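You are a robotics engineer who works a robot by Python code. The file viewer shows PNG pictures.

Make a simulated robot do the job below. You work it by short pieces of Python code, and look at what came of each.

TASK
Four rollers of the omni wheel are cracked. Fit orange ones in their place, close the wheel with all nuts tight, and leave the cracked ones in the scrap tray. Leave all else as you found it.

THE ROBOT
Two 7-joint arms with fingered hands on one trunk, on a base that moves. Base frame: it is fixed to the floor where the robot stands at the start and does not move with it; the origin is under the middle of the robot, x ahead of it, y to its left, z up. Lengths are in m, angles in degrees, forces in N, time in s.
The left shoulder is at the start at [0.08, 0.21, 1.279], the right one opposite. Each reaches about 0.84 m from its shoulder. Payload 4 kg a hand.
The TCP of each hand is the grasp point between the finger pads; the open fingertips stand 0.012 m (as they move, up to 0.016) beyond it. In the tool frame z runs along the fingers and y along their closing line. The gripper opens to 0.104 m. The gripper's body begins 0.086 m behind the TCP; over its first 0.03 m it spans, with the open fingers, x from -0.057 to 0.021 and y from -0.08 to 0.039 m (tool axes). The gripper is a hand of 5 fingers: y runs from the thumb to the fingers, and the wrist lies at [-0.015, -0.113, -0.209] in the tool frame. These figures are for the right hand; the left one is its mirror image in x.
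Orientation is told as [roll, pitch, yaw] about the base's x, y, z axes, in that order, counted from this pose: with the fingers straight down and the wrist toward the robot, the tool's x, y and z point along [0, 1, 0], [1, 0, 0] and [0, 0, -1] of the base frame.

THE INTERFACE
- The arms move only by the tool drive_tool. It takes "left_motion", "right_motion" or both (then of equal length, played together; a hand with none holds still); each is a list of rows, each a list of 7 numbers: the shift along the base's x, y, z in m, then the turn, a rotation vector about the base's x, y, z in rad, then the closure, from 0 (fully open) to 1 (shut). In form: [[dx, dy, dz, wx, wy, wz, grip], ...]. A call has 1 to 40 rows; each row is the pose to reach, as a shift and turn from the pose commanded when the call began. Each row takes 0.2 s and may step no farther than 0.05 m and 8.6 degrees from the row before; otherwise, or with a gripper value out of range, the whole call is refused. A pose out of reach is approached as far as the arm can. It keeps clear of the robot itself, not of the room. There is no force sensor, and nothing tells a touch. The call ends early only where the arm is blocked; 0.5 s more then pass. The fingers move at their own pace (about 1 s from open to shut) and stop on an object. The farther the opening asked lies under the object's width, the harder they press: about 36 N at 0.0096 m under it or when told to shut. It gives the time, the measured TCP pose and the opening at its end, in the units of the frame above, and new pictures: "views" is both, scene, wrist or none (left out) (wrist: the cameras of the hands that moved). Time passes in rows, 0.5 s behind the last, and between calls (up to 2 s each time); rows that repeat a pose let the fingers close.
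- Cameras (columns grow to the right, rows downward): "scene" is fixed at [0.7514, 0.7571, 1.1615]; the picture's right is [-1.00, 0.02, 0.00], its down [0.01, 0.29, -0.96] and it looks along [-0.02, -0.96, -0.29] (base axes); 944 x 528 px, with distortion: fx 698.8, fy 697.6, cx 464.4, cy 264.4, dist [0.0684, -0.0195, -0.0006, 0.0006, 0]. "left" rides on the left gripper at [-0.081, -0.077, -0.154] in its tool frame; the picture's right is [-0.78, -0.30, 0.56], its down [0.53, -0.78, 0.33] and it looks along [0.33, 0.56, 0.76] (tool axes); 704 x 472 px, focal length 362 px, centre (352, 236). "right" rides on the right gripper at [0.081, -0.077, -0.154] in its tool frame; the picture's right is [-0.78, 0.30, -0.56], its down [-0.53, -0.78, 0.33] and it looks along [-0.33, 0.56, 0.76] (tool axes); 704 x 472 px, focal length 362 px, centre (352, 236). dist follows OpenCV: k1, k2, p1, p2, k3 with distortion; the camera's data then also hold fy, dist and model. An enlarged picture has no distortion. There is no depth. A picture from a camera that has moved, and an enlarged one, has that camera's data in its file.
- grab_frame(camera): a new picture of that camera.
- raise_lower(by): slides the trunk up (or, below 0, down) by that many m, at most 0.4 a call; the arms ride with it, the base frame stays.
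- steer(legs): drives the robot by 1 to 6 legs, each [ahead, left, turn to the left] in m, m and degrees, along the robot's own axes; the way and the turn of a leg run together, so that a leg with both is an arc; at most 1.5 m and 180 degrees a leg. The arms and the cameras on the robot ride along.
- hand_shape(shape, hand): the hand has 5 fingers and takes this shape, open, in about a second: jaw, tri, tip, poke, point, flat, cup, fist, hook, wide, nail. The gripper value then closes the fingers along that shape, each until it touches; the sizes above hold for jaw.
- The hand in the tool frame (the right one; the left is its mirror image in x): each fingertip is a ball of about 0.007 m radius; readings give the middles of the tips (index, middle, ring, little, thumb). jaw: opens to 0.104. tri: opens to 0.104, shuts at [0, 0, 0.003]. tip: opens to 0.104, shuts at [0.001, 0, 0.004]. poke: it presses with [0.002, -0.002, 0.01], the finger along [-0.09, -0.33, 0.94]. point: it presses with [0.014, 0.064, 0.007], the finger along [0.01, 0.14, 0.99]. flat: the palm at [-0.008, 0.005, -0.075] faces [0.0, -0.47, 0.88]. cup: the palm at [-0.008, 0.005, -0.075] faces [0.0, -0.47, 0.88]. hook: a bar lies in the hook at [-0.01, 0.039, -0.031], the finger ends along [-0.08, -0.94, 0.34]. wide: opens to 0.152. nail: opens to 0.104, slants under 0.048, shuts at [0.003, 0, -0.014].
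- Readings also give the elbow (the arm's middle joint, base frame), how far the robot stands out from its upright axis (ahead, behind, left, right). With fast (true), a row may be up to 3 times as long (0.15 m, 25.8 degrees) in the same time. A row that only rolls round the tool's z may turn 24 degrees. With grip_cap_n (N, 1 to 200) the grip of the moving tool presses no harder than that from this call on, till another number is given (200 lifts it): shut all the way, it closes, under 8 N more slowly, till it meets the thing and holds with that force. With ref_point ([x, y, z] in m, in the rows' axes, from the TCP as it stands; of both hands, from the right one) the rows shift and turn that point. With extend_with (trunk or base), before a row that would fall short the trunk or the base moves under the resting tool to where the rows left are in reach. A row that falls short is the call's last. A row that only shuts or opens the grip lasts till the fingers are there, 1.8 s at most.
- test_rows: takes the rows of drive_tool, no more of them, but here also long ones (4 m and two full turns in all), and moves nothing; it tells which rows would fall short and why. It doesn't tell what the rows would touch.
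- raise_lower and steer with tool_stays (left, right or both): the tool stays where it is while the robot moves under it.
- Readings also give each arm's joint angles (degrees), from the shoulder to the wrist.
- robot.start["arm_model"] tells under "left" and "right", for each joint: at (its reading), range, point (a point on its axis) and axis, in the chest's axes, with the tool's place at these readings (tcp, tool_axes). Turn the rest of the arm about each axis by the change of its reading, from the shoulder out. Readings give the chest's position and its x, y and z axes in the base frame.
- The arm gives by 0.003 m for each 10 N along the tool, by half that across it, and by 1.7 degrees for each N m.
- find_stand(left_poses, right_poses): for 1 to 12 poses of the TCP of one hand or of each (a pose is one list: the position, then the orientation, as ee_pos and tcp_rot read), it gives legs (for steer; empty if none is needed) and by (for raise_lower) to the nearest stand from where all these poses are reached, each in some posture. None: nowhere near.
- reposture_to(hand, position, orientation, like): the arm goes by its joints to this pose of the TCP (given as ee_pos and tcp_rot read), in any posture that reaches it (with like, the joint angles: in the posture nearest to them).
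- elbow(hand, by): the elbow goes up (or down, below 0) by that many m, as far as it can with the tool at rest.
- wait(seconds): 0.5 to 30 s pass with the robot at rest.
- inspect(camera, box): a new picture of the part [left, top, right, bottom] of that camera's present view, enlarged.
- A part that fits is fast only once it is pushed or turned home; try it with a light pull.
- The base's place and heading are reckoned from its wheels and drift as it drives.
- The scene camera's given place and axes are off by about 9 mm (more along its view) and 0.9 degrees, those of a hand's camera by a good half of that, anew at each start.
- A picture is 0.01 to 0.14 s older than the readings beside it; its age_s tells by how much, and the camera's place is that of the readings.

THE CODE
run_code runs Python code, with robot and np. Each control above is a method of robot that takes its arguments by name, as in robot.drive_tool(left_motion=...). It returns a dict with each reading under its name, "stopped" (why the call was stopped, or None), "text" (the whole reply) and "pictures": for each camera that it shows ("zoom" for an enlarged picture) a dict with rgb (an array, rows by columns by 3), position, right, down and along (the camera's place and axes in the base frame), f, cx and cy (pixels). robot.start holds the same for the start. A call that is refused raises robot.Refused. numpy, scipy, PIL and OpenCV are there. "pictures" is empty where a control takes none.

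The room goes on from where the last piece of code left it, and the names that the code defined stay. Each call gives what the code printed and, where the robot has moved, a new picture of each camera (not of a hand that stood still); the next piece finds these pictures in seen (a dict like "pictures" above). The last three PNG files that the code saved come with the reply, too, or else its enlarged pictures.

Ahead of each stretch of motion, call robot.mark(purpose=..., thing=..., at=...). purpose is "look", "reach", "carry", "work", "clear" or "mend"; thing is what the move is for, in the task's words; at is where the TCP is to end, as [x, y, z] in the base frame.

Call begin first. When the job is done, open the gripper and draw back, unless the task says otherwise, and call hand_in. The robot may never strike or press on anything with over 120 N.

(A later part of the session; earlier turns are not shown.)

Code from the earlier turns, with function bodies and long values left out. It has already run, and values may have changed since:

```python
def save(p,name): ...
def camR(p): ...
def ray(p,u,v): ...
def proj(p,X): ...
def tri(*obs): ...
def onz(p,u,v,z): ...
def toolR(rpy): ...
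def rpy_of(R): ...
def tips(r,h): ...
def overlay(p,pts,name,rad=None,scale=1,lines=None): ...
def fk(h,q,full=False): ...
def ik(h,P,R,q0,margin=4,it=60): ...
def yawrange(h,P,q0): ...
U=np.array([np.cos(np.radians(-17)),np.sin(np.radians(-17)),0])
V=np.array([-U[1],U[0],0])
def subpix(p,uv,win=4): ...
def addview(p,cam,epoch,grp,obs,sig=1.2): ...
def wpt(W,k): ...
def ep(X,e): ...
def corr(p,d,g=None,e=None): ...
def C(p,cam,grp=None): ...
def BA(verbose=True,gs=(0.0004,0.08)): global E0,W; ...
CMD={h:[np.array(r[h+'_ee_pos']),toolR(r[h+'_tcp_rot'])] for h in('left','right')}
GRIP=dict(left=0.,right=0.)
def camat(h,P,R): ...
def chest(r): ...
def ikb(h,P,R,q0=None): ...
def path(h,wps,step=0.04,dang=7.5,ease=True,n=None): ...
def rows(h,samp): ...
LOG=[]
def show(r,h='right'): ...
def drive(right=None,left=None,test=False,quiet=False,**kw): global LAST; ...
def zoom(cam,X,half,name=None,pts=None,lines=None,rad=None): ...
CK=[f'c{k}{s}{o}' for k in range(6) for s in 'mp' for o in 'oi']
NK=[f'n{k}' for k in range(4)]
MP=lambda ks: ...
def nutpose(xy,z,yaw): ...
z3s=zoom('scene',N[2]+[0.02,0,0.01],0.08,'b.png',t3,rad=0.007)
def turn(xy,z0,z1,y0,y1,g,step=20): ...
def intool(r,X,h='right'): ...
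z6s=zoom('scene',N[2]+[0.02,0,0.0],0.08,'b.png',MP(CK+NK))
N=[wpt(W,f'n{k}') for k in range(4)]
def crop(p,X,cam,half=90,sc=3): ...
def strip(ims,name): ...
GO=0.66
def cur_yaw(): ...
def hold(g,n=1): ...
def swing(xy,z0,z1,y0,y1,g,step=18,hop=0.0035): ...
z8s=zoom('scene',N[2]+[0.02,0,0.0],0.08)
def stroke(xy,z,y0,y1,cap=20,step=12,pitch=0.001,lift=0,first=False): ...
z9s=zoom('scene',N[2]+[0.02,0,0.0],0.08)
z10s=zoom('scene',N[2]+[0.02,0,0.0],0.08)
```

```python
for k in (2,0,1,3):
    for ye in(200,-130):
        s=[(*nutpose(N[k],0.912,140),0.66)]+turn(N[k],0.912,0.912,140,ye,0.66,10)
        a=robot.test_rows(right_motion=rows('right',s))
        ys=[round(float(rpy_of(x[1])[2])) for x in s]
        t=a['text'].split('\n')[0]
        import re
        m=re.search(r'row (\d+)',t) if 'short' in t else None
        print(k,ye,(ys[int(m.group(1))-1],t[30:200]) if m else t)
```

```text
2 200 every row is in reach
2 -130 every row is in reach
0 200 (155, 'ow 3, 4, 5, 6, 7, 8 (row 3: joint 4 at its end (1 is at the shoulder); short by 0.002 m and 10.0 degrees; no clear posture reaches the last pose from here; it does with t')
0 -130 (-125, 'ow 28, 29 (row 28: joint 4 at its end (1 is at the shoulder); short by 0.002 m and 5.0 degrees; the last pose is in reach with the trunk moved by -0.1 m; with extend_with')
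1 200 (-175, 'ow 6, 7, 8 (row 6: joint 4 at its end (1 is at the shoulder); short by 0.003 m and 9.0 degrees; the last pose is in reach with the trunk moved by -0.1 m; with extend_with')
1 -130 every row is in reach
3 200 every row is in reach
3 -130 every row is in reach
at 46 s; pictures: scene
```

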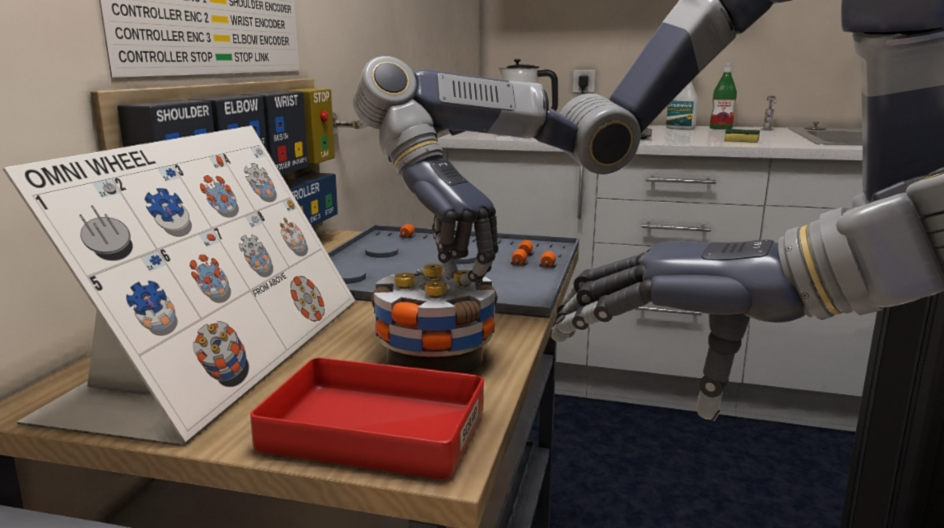

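```python
def stroke(xy,z,y0,y1,cap=20,step=15,pitch=0.001,lift=0,first=False):
    if not first:
        yc=cur_yaw();yc=yc+360 if yc<-140 else yc
        s=hold(GO)+swing(xy,z,z,yc,y0,GO,20)
        r=drive(right=s+[s[-1],(s[-1][0],s[-1][1],1.0)],grip_cap_n=cap)
    z1=z+pitch*(y1-y0)/360
    s=turn(xy,z,z1,y0,y1,1.0,step)
    if lift: s+=[(s[-1][0]+[0,0,lift],s[-1][1],1.0)]
    return drive(right=s)
r=stroke(N[2],0.9117,-100,140,lift=0.003,step=16)
z11s=zoom('scene',N[2]+[0.02,0,0.0],0.08);z11r=zoom('right',N[2],0.06,'b.png',MP(CK+NK))
strip([crop(p,N[2],'scene',70) for p in(z3s,z10s,z11s)],'a.png')
```

```text
t 52.1 right [0.7427, -0.0544, 0.9114] [0.1, -0.1, -100.1] w 0.0172 err mm [ 0.   0.3 -0.3] deg [-0.1 -0.1 -0.1] stopped None
   tips [0.009, 0.0121, 0.0029] [-0.0086, 0.0128, 0.0037] [-0.0007, -0.0207, 0.0034] q [-61.4, 48.5, 34.9, 54.9, -59.4, -115.3, 113.9] elb [0.4701, -0.0527, 1.0667] chest z 1.2789
t 56.0 right [0.7409, -0.0511, 0.9133] [-0.1, 0.0, 140.1] w 0.0123 err mm [-1.5  1.8 -2.1] deg [ 0.1 -0.1  0.1] stopped None
   tips [0.0079, 0.0121, 0.0049] [-0.0101, 0.0108, 0.0044] [-0.0001, -0.0192, 0.0017] q [-15.5, 48.1, -16.3, 51.0, 46.6, -114.7, -111.8] elb [0.5585, -0.2105, 1.0636] chest z 1.2786
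at 56 s; pictures: scene, right, b.png, a.png
```

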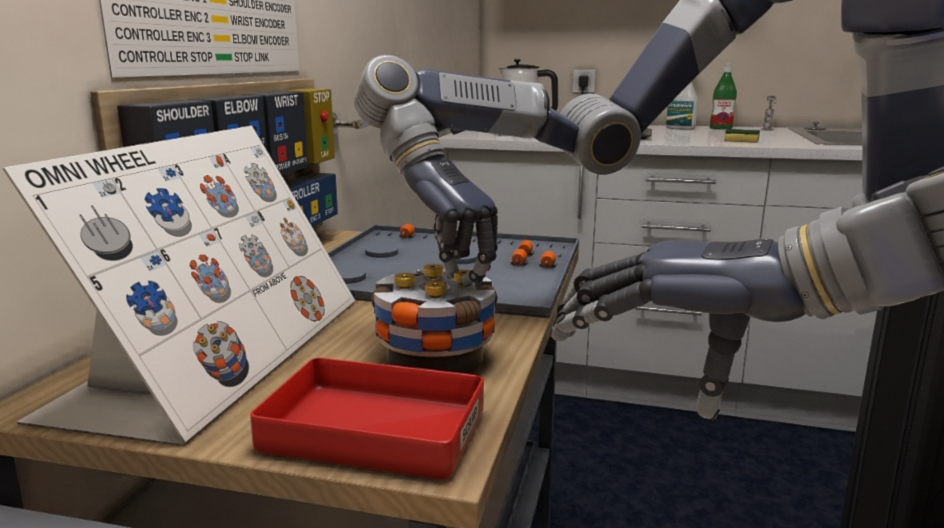

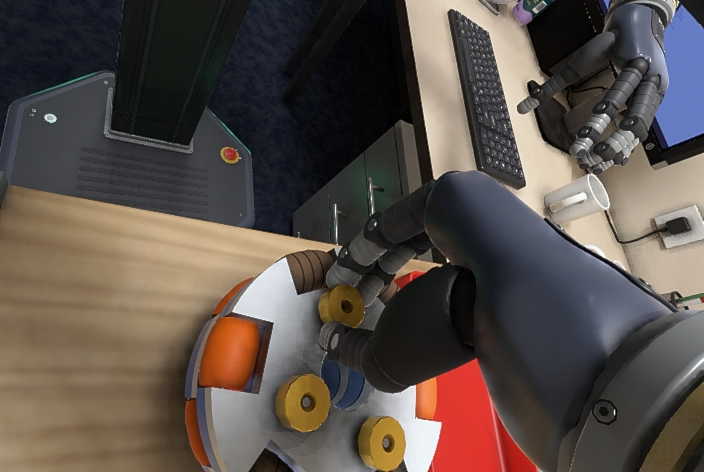

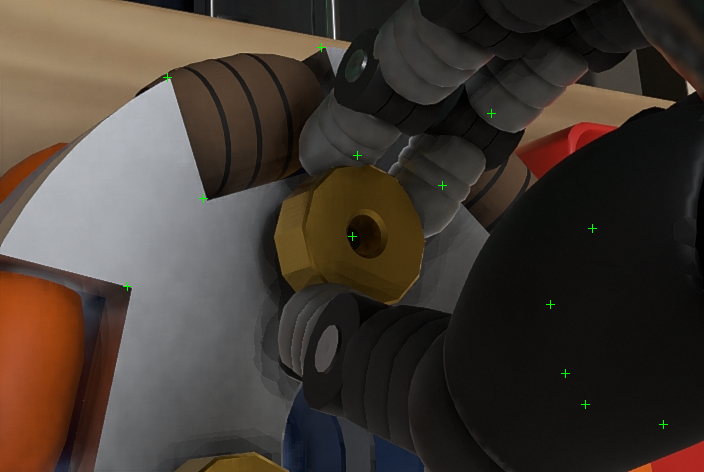

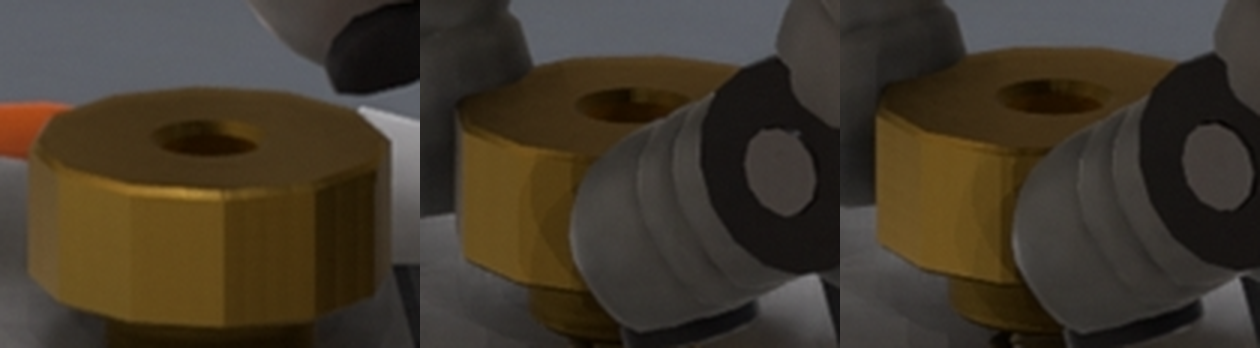

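```python
r=stroke(N[2],0.9124,-100,140,lift=0.003,step=16)
z12s=zoom('scene',N[2]+[0.02,0,0.0],0.08);z12r=zoom('right',N[2],0.06,'b.png',MP(CK+NK))
strip([crop(p,N[2]+[0,0,0.002],'scene',70) for p in(z3s,z11s,z12s)],'a.png')
```

```text
t 62.4 right [0.743, -0.0529, 0.9132] [0.1, 0.1, -99.8] w 0.0164 err mm [0.3 1.8 0.8] deg [ 0.1 -0.1  0.2] stopped None
   tips [0.009, 0.0119, 0.0036] [-0.0109, 0.0125, 0.0033] [0.0011, -0.0198, 0.0029] q [-61.4, 48.4, 34.8, 55.1, -59.3, -115.1, 113.7] elb [0.4713, -0.0517, 1.068] chest z 1.2793
t 66.2 right [0.7421, -0.053, 0.9149] [-0.2, 0.0, 140.3] w 0.016 err mm [-0.3 -0.1 -1.2] deg [ 0.2 -0.1  0.3] stopped None
   tips [0.0081, 0.0136, 0.0039] [-0.0092, 0.0121, 0.0031] [-0.0016, -0.0169, 0.002] q [-15.1, 48.2, -16.4, 51.0, 46.7, -115.0, -112.1] elb [0.5576, -0.2123, 1.0637] chest z 1.2796
at 66 s; pictures: scene, right, b.png, a.png
```

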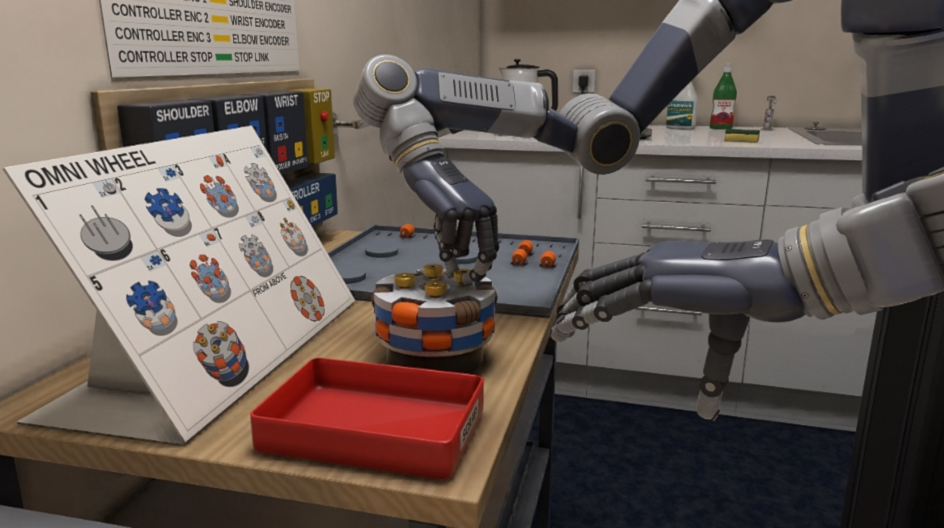

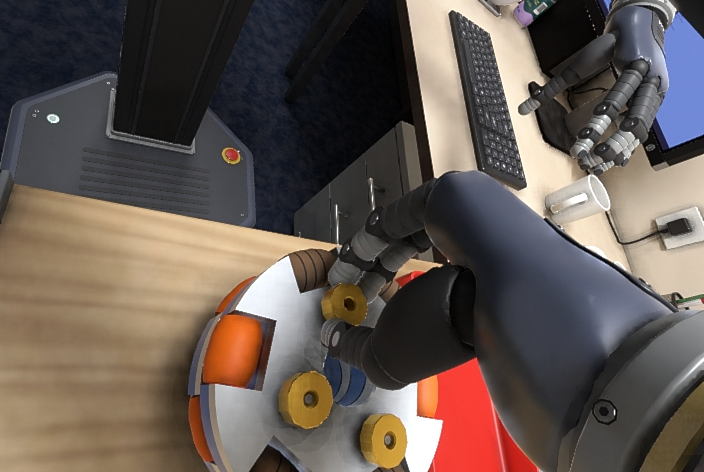

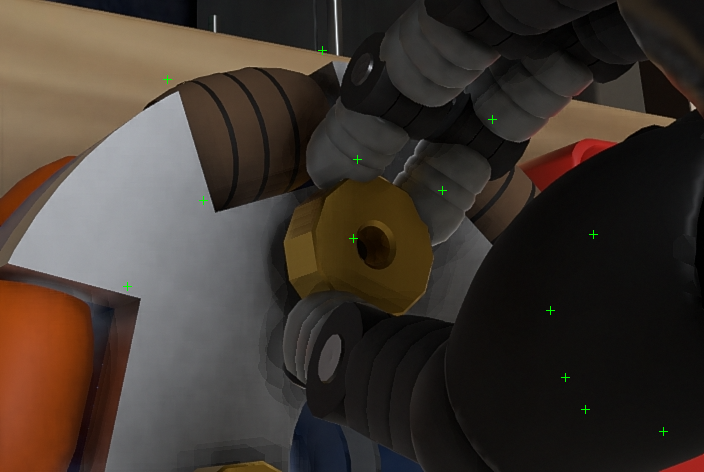

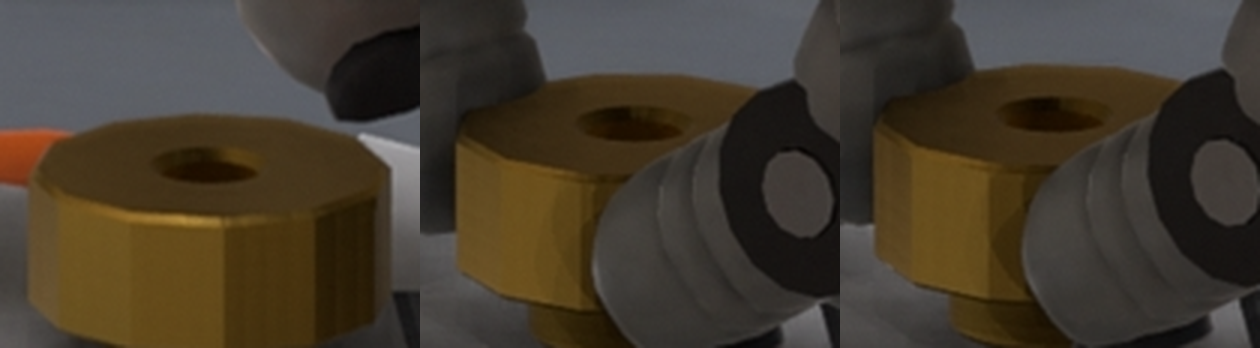

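```python
r=stroke(N[2],0.9131,-100,140,lift=0.003,step=16)
z13s=zoom('scene',N[2]+[0.02,0,0.0],0.08);z13r=zoom('right',N[2],0.06,'b.png',MP(CK+NK))
strip([crop(p,N[2]+[0,0,0.002],'scene',70) for p in(z3s,z12s,z13s)],'a.png')
```

```text
t 72.8 right [0.7433, -0.0556, 0.9137] [0.1, 0.1, -99.9] w 0.0152 err mm [ 0.6 -0.9  0.6] deg [ 0.1 -0.1  0.1] stopped None
   tips [0.009, 0.0113, 0.0032] [-0.0092, 0.0104, 0.0042] [-0.0004, -0.0207, 0.0023] q [-61.2, 48.3, 34.2, 55.4, -58.9, -115.5, 113.4] elb [0.472, -0.0512, 1.0684] chest z 1.2794
t 76.9 right [0.741, -0.0525, 0.9187] [0.0, -0.2, 140.4] w 0.0141 err mm [-1.4  0.4  1.9] deg [0.1 0.2 0.4] stopped None
   tips [0.009, 0.0113, 0.0032] [-0.0092, 0.0104, 0.0042] [-0.0011, -0.019, 0.0022] q [-15.0, 48.6, -17.3, 50.8, 47.6, -115.0, -111.5] elb [0.5589, -0.2131, 1.0683] chest z 1.2795
at 77 s; pictures: scene, b.png, a.png
```

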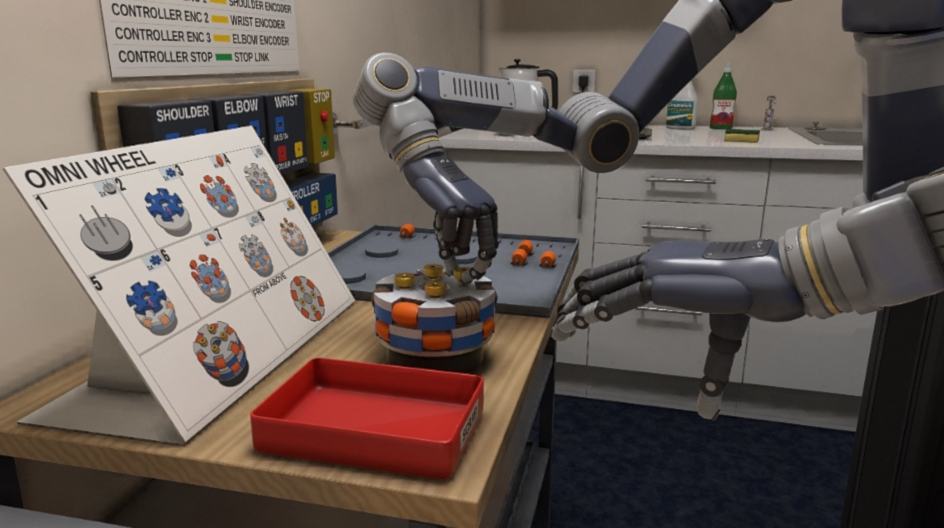

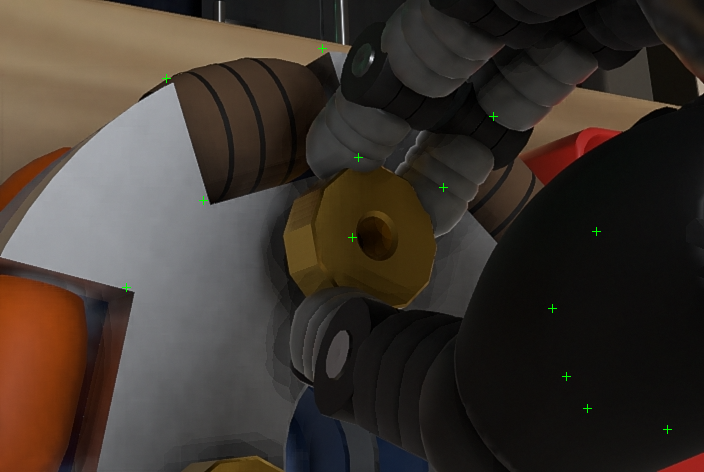

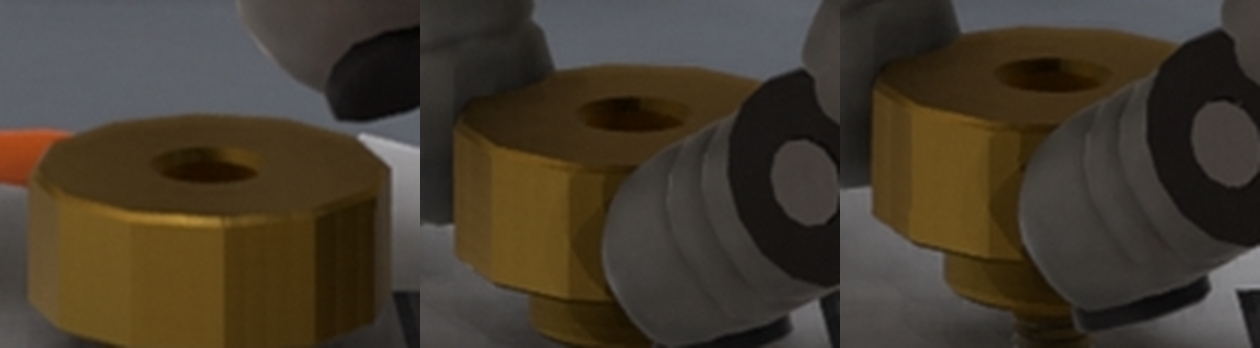

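```python
uv2=lambda u,v:(u*U+v*V)[:2]
SLOT=[uv2(0.745,-0.058),uv2(0.745,-0.12),uv2(0.688,-0.058),uv2(0.688,-0.12)]
print(SLOT)
def smooth(h,ctrl,yaws,g=None,step=0.035,dang=12,pitch=None):
    """flowing path through control points (pchip), yaw given per point; tool straight down"""
    from scipy.interpolate import PchipInterpolator as PI
    ctrl=np.array([CMD[h][0]]+[np.array(c,float) for c in ctrl]);y0=cur_yaw();y0=y0+360 if y0<-140 else y0
    Y=np.array([y0]+list(yaws),float);G=np.array([GRIP[h]]+(list(g) if g is not None else [GRIP[h]]*len(yaws)))
    L=np.maximum(np.linalg.norm(np.diff(ctrl,axis=0),axis=1)/step,np.abs(np.diff(Y))/dang);L=np.maximum(L,1.5)
    S=np.r_[0,np.cumsum(L)];n=int(np.ceil(S[-1]*1.15));s=np.linspace(0,S[-1],n+1)[1:]
    f=PI(S,np.c_[ctrl,Y,G])
    return [(x[:3],toolR([0,0,x[3]]),float(x[4])) for x in f(s)]
def P3(xy,z): return np.array([xy[0],xy[1],z])
def carry_nut_out(k,slot,ym=20,dz=0.0149):
    Pe,Re=nutpose(SLOT[slot],0.8035+dz,ym)
    robot.mark(purpose='carry',thing='nut',at=list(map(float,Pe)))
    P0,R0_=CMD['right'];y=cur_yaw()
    s=[(P0+[0,0,0.004],R0_,1.0),(P0+[0,0,0.010],R0_,1.0),(P0+[0,0,0.018],R0_,1.0)]
    keep=[CMD['right'][0].copy(),CMD['right'][1].copy()];CMD['right']=[s[-1][0],R0_]
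    mid=P3(0.35*P0[:2]+0.65*Pe[:2],0.935)
    s+=smooth('right',[P0+[0,0,0.032],mid,P3(Pe,0.86),P3(Pe,0.83)],[y-5,y*0.4+ym*0.6,ym+3,ym]);CMD['right']=keep
    s+=[(P3(Pe,0.824),Re,1.0),(Pe,Re,1.0)]
    return drive(right=s,fast=True)
r=carry_nut_out(2,0)
X=P3(SLOT[0],0.8185)
z14r=zoom('right',X,0.06,'b.png',[X]);z14s=zoom('scene',X,0.06,'a.png',[X]);zoom('scene',N[2]+[0.02,0,0.0],0.08,'c.png');
```

```text
[array([ 0.6955, -0.2733]), array([ 0.6774, -0.3326]), array([ 0.641 , -0.2566]), array([ 0.6229, -0.3159])]
t 81.2 right [0.6955, -0.2753, 0.8188] [-0.2, -0.2, 20.0] w 0.0142 err mm [-1.  -2.2  0.4] deg [-0.1 -0.3 -0. ] stopped None
   tips [0.009, 0.0113, 0.0032] [-0.0077, 0.0094, 0.004] [-0.0018, -0.0197, 0.0018] q [31.1, -2.1, -17.7, 97.8, 25.6, -68.9, -46.9] elb [0.3203, -0.2136, 0.9837] chest z 1.2784
at 81 s; pictures: scene, right, b.png, a.png, c.png
```

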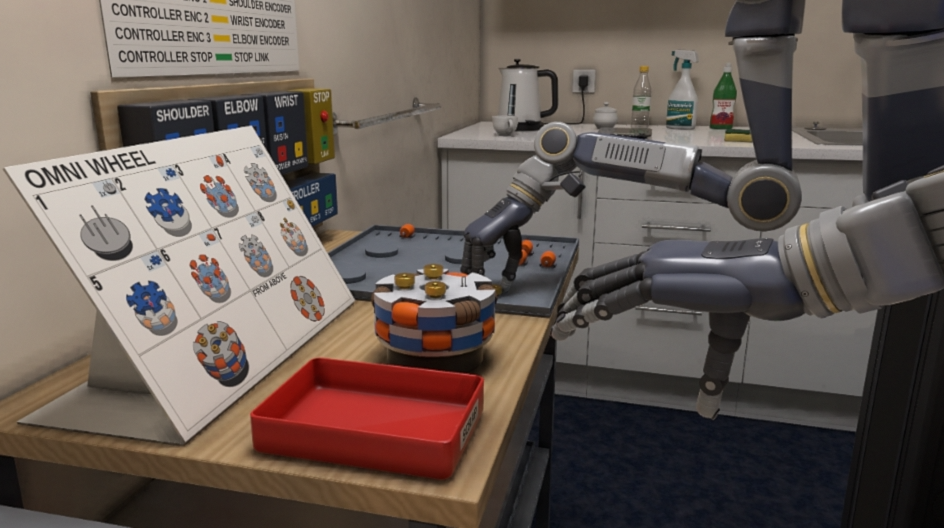

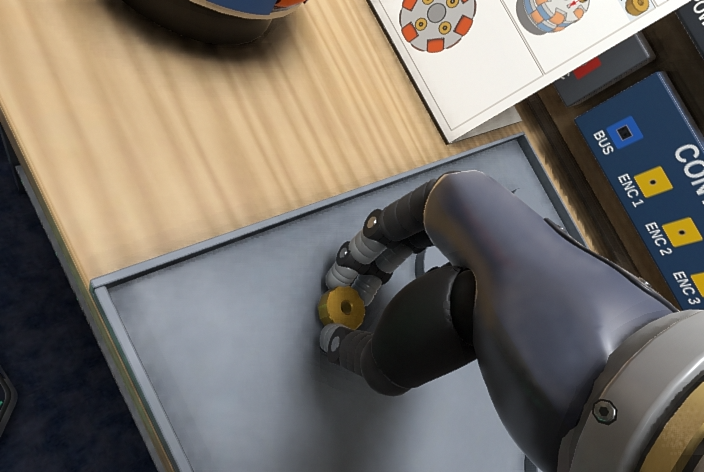

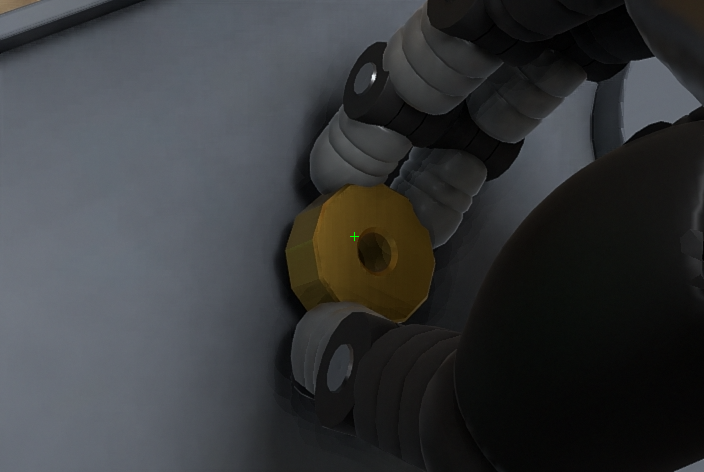

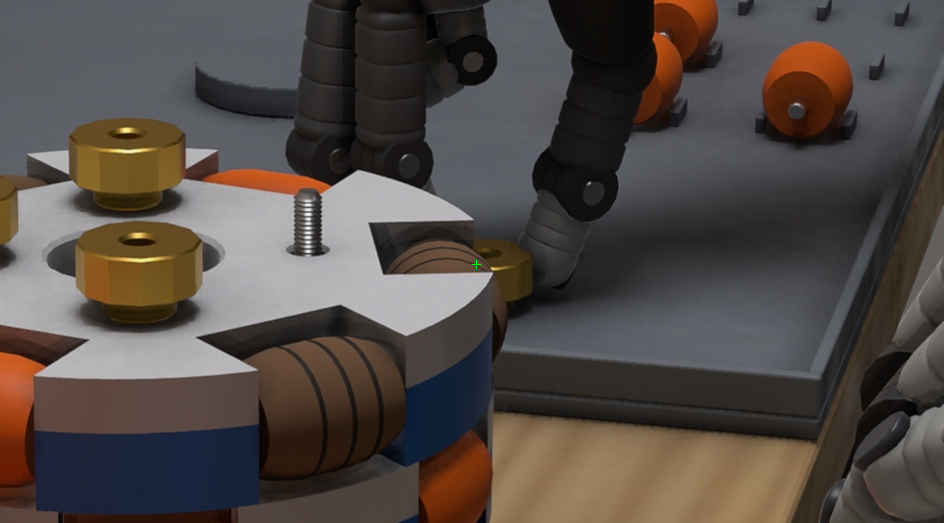

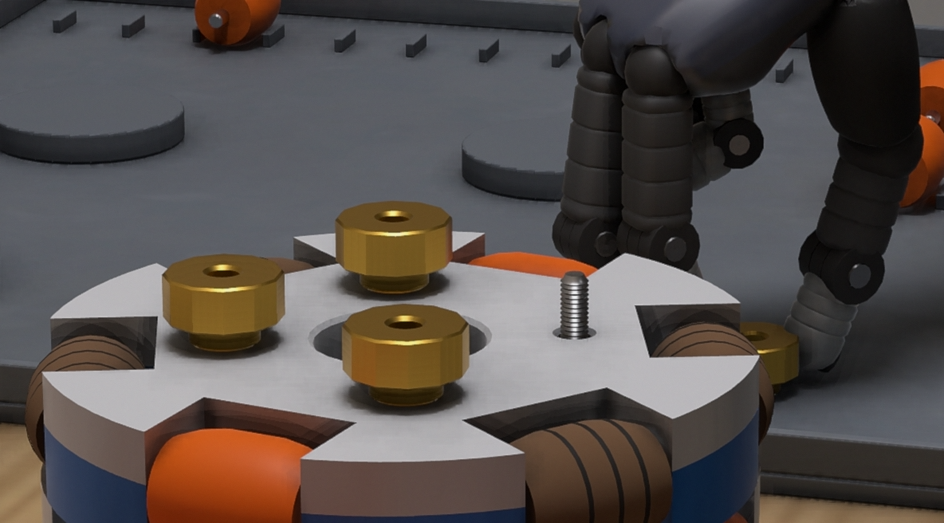

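```python
Y0,Y1=-112,146
def goto_nut(k,y0=Y0,z=0.9100):
    P0=CMD['right'][0].copy();y=cur_yaw();Pe,Re=nutpose(N[k],z,y0)
    robot.mark(purpose='clear',thing='nut',at=list(map(float,P0+[0,0,0.03])))
    s=hold(GO)
    robot.mark(purpose='reach',thing='nut',at=list(map(float,Pe)))
    s+=smooth('right',[P0+[0,0,0.012],P0+[0,0,0.05],P3(0.65*P0[:2]+0.35*Pe[:2],0.935),P3(0.1*P0[:2]+0.9*Pe[:2],0.95),P3(Pe,0.93)],[y,y-5,y*0.6+y0*0.4,y0+12,y0],g=[GO]*5)
    return drive(right=s,fast=True)
r=goto_nut(3)
t=tips(r,'right')
za=zoom('right',N[3],0.07,'b.png',np.vstack([MP(CK+NK)]));zb_=zoom('scene',X,0.06,'a.png',[X]);zoom('scene',N[2]+[0.02,0,0.01],0.08,'c.png',t,rad=0.007);
```

```text
t 86.3 right [0.7804, -0.0889, 0.9301] [0.2, -0.4, -112.0] w 0.0349 err mm [-0.2 -0.5  0.1] deg [-0.4 -0.   0. ] stopped None
   tips [0.0076, 0.0249, 0.0042] [-0.0094, 0.0252, 0.0036] [-0.0008, -0.025, 0.0031] q [-53.4, 57.9, 42.7, 44.2, -67.2, -114.1, 119.6] elb [0.5187, -0.0441, 1.1068] chest z 1.2803
at 86 s; pictures: scene, right, b.png, a.png, c.png
```

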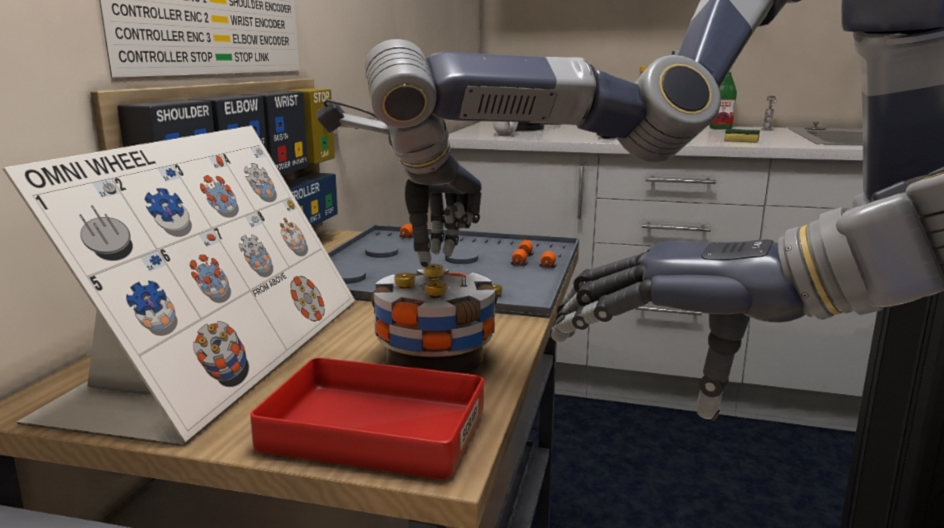

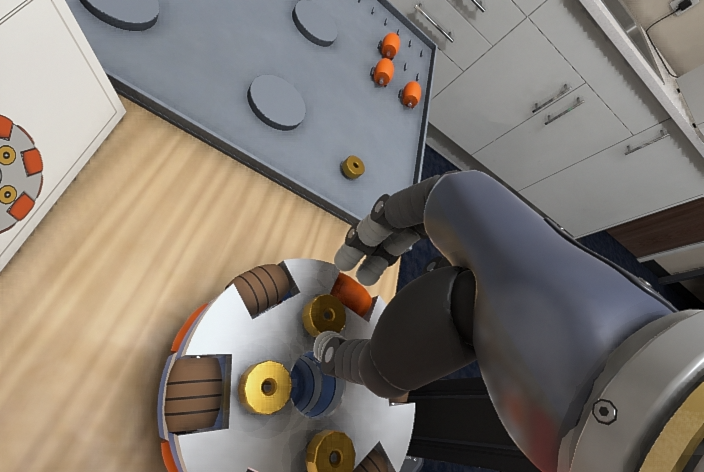

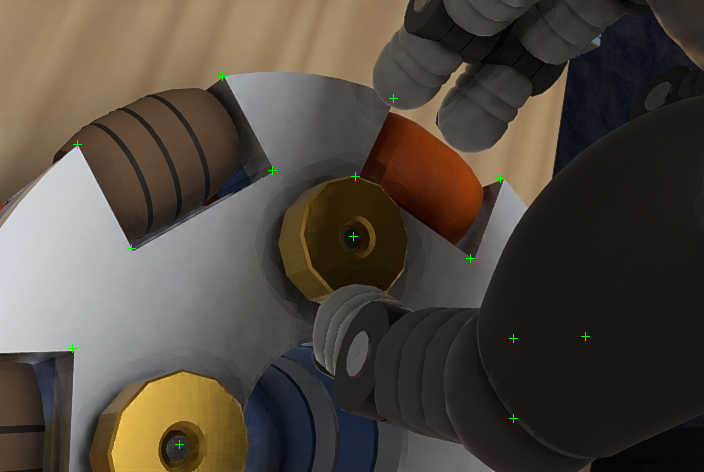

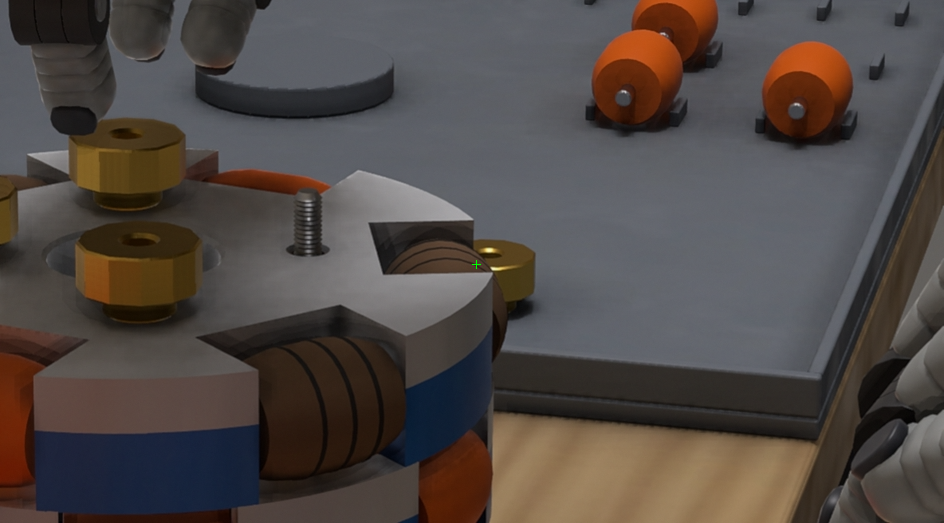

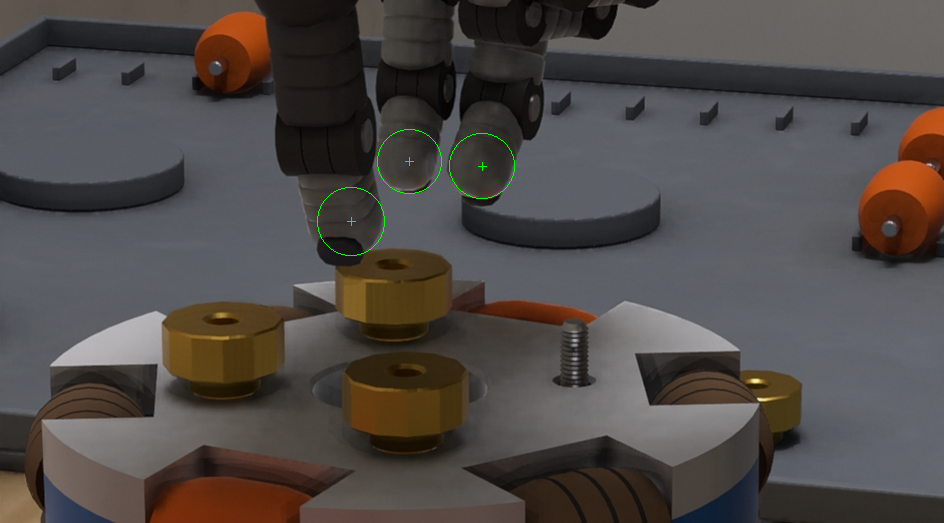

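```python
K2={}
K2['rol']=robot.inspect(camera='right',box=[330,20,456,120])['pictures']['zoom'];save(K2['rol'],'c.png')
K2['mat']=robot.inspect(camera='right',box=[230,0,470,200])['pictures']['zoom']
K2['wheel']=za;K2['r']=r
def down_grip(k,y0,z=0.9100,cap=25):
    P,R=nutpose(N[k],z,y0);P0=CMD['right'][0]
    s=[(P+(P0-P)*f,R,GO) for f in(0.5,0.15,0)]
    return drive(right=s+[(P,R,1.0)],grip_cap_n=cap)
down_grip(3,Y0)
robot.mark(purpose='work',thing='nut',at=list(map(float,CMD['right'][0])))
stroke(N[3],0.9100,Y0,Y1,step=13,first=True)
SB=N[2]+[0.02,0,0.0]
zs=zoom('scene',SB,0.08,'b.png',MP(CK))
strip([crop(p,N[3]+[0,0,0.002],'scene',70) for p in(z3s,zs)],'a.png')
```

```text
t 88.8 right [0.7796, -0.0893, 0.9117] [0.3, -0.3, -111.8] w 0.0126 err mm [-1.  -0.9  1.7] deg [-0.4 -0.2  0.2] stopped None
   tips [0.0091, 0.0081, 0.0033] [-0.0104, 0.0113, 0.0041] [0.0002, -0.0209, 0.0025] q [-53.6, 57.4, 45.5, 42.1, -68.2, -111.1, 121.2] elb [0.5156, -0.0467, 1.1077] chest z 1.2789
t 93.5 right [0.7791, -0.086, 0.9117] [-0.1, 0.0, 146.5] w 0.0115 err mm [-1.3  0.8  1. ] deg [ 0.1 -0.1  0.5] stopped None
   tips [0.0071, 0.0111, 0.0037] [-0.0095, 0.011, 0.0042] [-0.001, -0.0187, 0.002] q [-16.5, 57.0, -8.9, 33.6, 35.8, -115.2, -128.4] elb [0.5873, -0.2004, 1.1004] chest z 1.28
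at 93 s; pictures: scene, right, c.png, b.png, a.png
```

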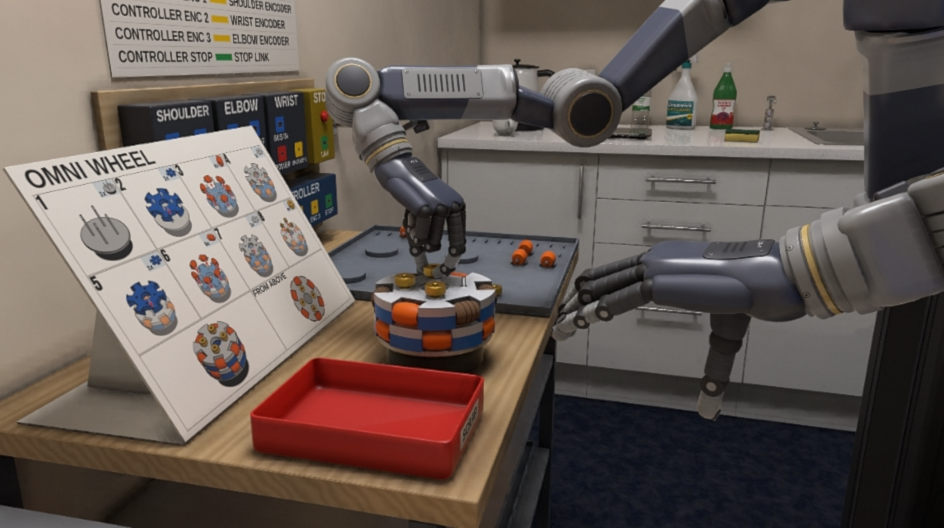

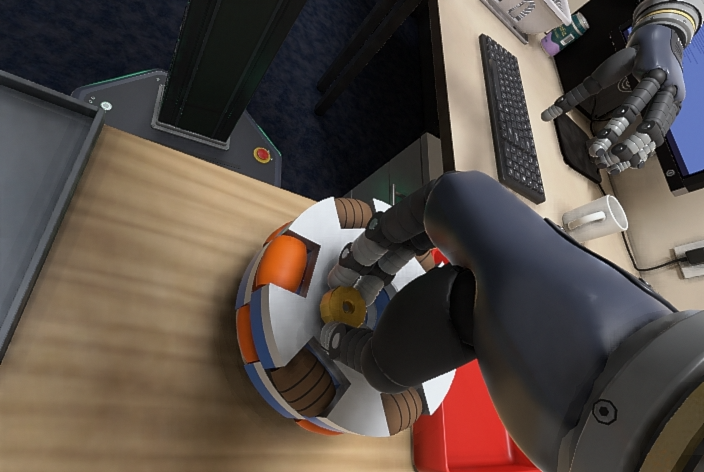

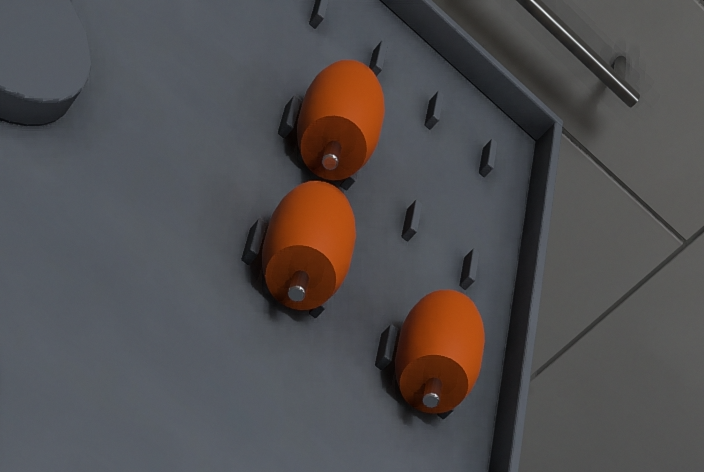

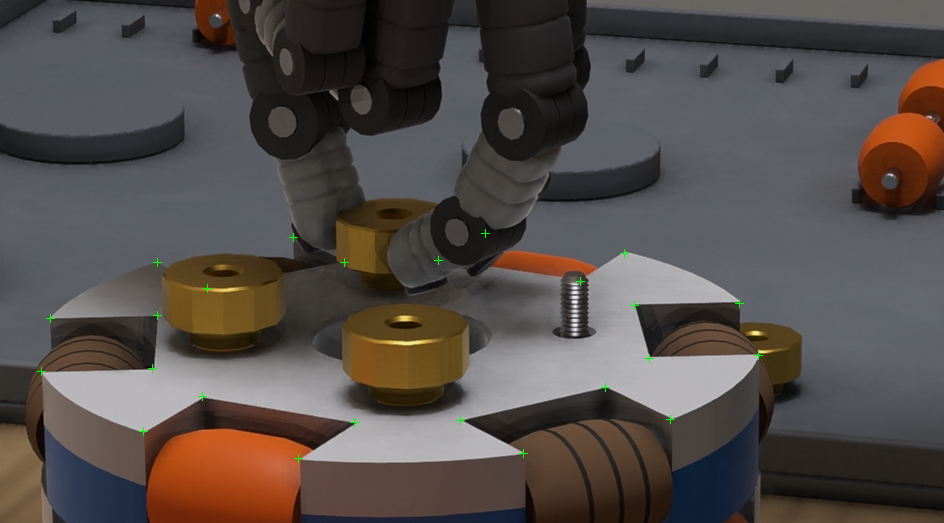

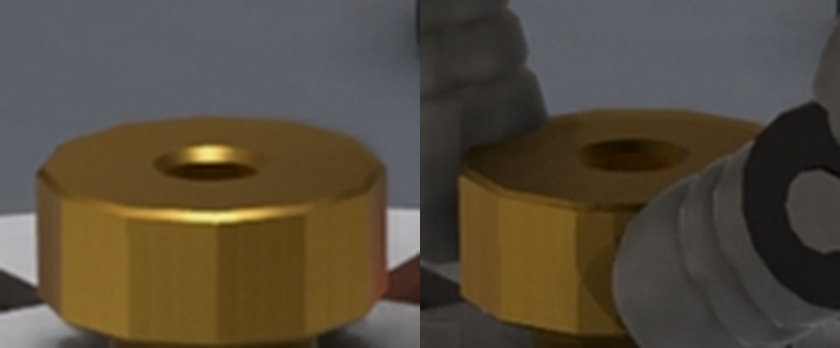

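```python
for i in range(1,6):
    stroke(N[3],0.9100+0.0007*i,Y0,Y1,step=17,lift=0.003 if i==5 else 0)
zs2=zoom('scene',SB,0.08,'b.png',MP(CK))
strip([crop(p,N[3]+[0,0,0.003],'scene',70) for p in(z3s,zs,zs2)],'a.png')
```

```text
t 99.6 right [0.781, -0.0888, 0.9102] [0.0, -0.3, -112.0] w 0.0162 err mm [ 0.4 -0.4 -0.5] deg [-0.3  0.1 -0. ] stopped None
   tips [0.0092, 0.0116, 0.0049] [-0.0084, 0.0106, 0.0022] [-0.0001, -0.0208, 0.0026] q [-49.3, 54.7, 31.2, 42.1, -55.4, -115.4, 123.6] elb [0.5229, -0.07, 1.0926] chest z 1.277
t 103.5 right [0.7799, -0.0849, 0.9129] [-0.3, 0.0, 146.4] w 0.0116 err mm [-0.5  1.9  1.5] deg [ 0.2 -0.2  0.4] stopped None
   tips [0.0077, 0.0131, 0.0054] [-0.0089, 0.0112, 0.0046] [0.0016, -0.0192, 0.0027] q [-16.1, 57.1, -10.2, 34.0, 37.3, -115.1, -127.9] elb [0.588, -0.2001, 1.1009] chest z 1.28
t 109.4 right [0.7805, -0.089, 0.913] [0.3, -0.2, -112.1] w 0.0172 err mm [-0.1 -0.6  1.6] deg [-0.3 -0.2 -0.1] stopped None
   tips [0.0093, 0.0098, 0.0038] [-0.009, 0.012, 0.0033] [0.0011, -0.0209, 0.0033] q [-48.9, 54.5, 30.1, 42.4, -54.3, -115.6, 123.8] elb [0.5222, -0.0696, 1.0882] chest z 1.2795
t 113.4 right [0.7773, -0.0853, 0.9141] [0.2, -0.4, 146.0] w 0.0128 err mm [-3.1  1.5  2. ] deg [0.1 0.4 0. ] stopped None
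   tips [0.0093, 0.0098, 0.0038] [-0.0091, 0.0128, 0.0048] [-0.0019, -0.02, 0.002] q [-15.9, 57.6, -10.7, 33.5, 37.9, -115.6, -127.1] elb [0.5881, -0.2029, 1.0992] chest z 1.2764
t 120.2 right [0.7804, -0.0904, 0.9132] [0.1, -0.3, -111.9] w 0.0139 err mm [-0.2 -2.   1.1] deg [-0.3  0.   0.1] stopped None
   tips [0.0096, 0.0102, 0.0036] [-0.0088, 0.0093, 0.0041] [0.0008, -0.0216, 0.0025] q [-49.6, 54.7, 31.8, 42.5, -56.1, -115.4, 123.3] elb [0.5222, -0.0669, 1.0924] chest z 1.2787
t 124.2 right [0.7782, -0.0846, 0.9155] [-0.3, -0.2, 146.3] w 0.0121 err mm [-2.2  2.2  2.7] deg [ 0.4 -0.   0.3] stopped None
   tips [0.0089, 0.0109, 0.0043] [-0.0077, 0.0109, 0.0044] [0.0003, -0.0199, 0.0029] q [-16.0, 57.0, -10.4, 34.4, 37.6, -115.5, -127.5] elb [0.5858, -0.2022, 1.0996] chest z 1.2788
t 130.1 right [0.7796, -0.0899, 0.9134] [0.1, -0.1, -112.0] w 0.0201 err mm [-1.  -1.5  0.6] deg [-0.1 -0.1  0. ] stopped None
   tips [0.0099, 0.0115, 0.004] [-0.0091, 0.0139, 0.0043] [0.0, -0.024, 0.0025] q [-49.4, 54.6, 31.2, 42.6, -55.4, -115.4, 123.4] elb [0.5221, -0.0689, 1.0901] chest z 1.279
t 134.0 right [0.7796, -0.0863, 0.9129] [-0.1, 0.1, 146.6] w 0.014 err mm [-0.8  0.5 -0.6] deg [ 0.  -0.1  0.6] stopped None
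   tips [0.0096, 0.0112, 0.0039] [-0.0088, 0.0121, 0.0045] [-0.0011, -0.0179, 0.0027] q [-16.2, 57.3, -10.0, 34.1, 36.8, -115.6, -127.7] elb [0.5884, -0.201, 1.0999] chest z 1.2784
t 140.4 right [0.779, -0.0893, 0.914] [-0.1, 0.0, -111.9] w 0.0143 err mm [-1.6 -0.9  0.5] deg [0.  0.1 0.1] stopped None
   tips [0.0103, 0.0098, 0.0033] [-0.0082, 0.0115, 0.0035] [0.0001, -0.0211, 0.0033] q [-49.6, 54.8, 32.0, 42.8, -56.0, -115.4, 122.9] elb [0.5203, -0.0667, 1.0916] chest z 1.2787
t 144.5 right [0.7789, -0.0852, 0.9165] [-0.1, 0.0, 146.5] w 0.013 err mm [-1.5  1.6 -0.7] deg [ 0.1 -0.1  0.5] stopped None
   tips [0.0062, 0.0112, 0.0041] [-0.0082, 0.0115, 0.0035] [0.0019, -0.0196, 0.0025] q [-14.8, 57.3, -14.7, 34.6, 41.4, -115.1, -126.4] elb [0.5865, -0.2128, 1.0986] chest z 1.2793
at 144 s; pictures: scene, right, b.png, a.png
```

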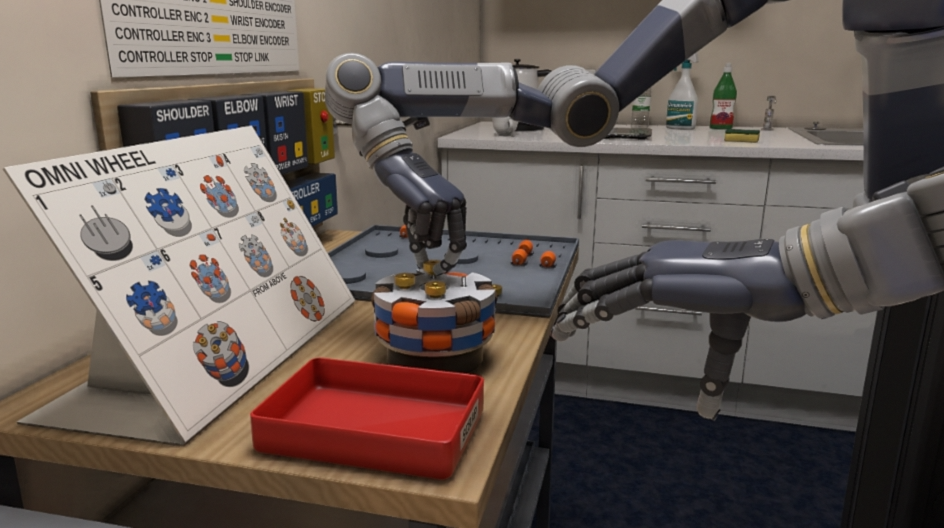

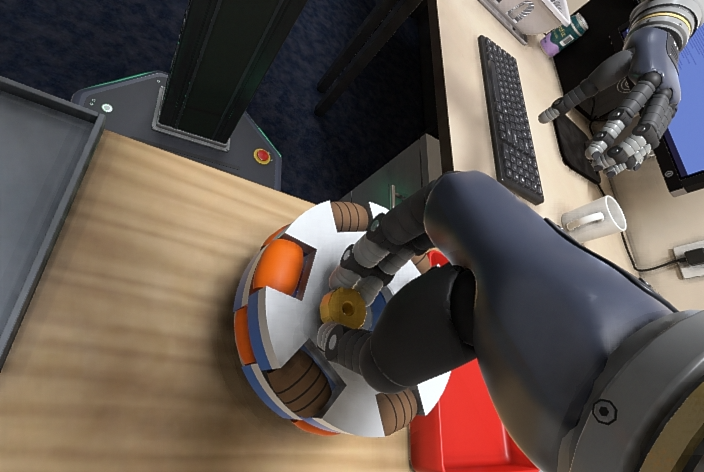

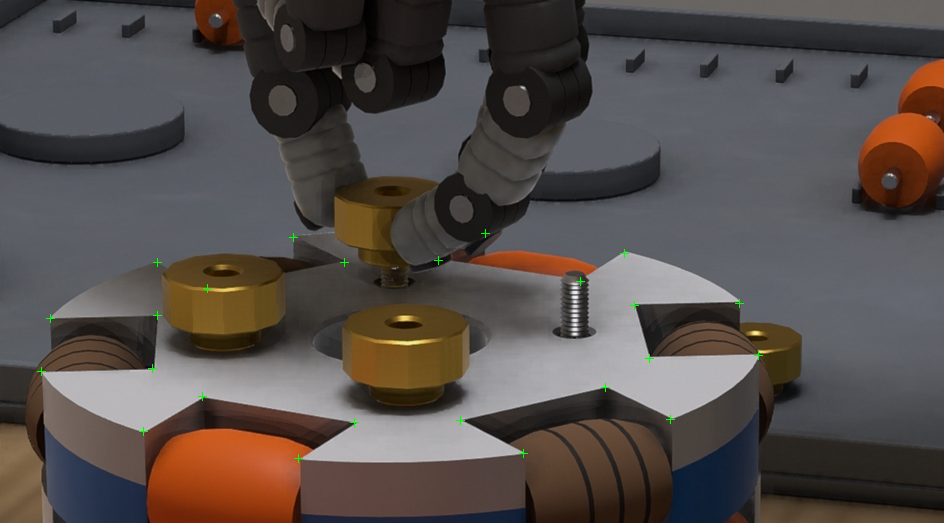

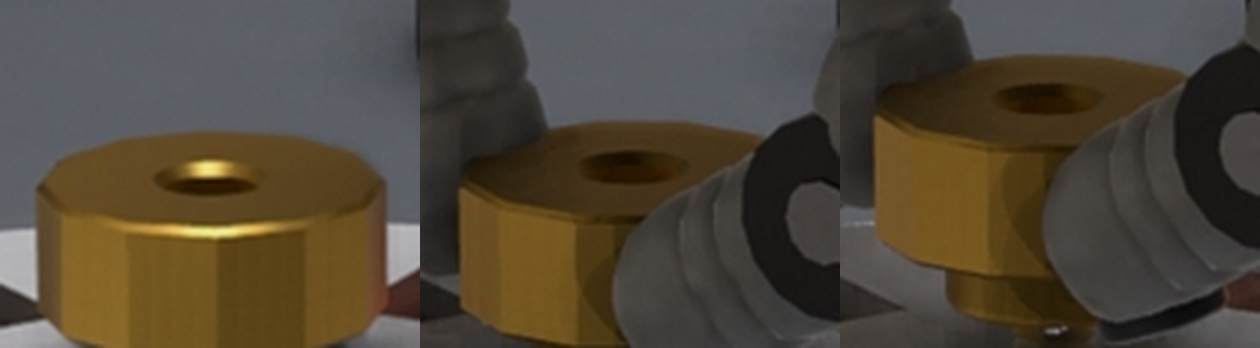

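```python
r=carry_nut_out(3,1,dz=0.0165)
X=P3(SLOT[1],0.8205)
zoom('scene',X,0.06,'a.png',[X]);
r=goto_nut(0)
t=tips(r,'right')
za=zoom('right',N[0],0.07,'b.png',np.vstack([MP(CK+NK)]));zoom('scene',X,0.06,'c.png',[X]);
```

```text
t 149.6 right [0.6782, -0.333, 0.8211] [0.0, 0.2, 20.1] w 0.0128 err mm [-0.2 -0.6  1.1] deg [-0.1  0.2  0.1] stopped None
   tips [0.0095, 0.0099, 0.0045] [-0.0082, 0.0115, 0.0035] [-0.0003, -0.0202, 0.0033] q [42.8, 0.7, -17.8, 95.7, 30.7, -75.2, -57.2] elb [0.3328, -0.2143, 0.9776] chest z 1.2784
t 155.4 right [0.8143, -0.0511, 0.9307] [0.3, -0.2, -112.0] w 0.034 err mm [-0.1 -0.8  0.7] deg [-0.3 -0.2  0. ] stopped None
   tips [0.0083, 0.0238, 0.0048] [-0.0095, 0.0241, 0.0045] [0.0003, -0.0262, 0.0028] q [-44.2, 68.7, 28.2, 17.8, -52.2, -111.5, 134.4] elb [0.5676, -0.0651, 1.1524] chest z 1.2791
at 155 s; pictures: scene, right, a.png, b.png, c.png
```

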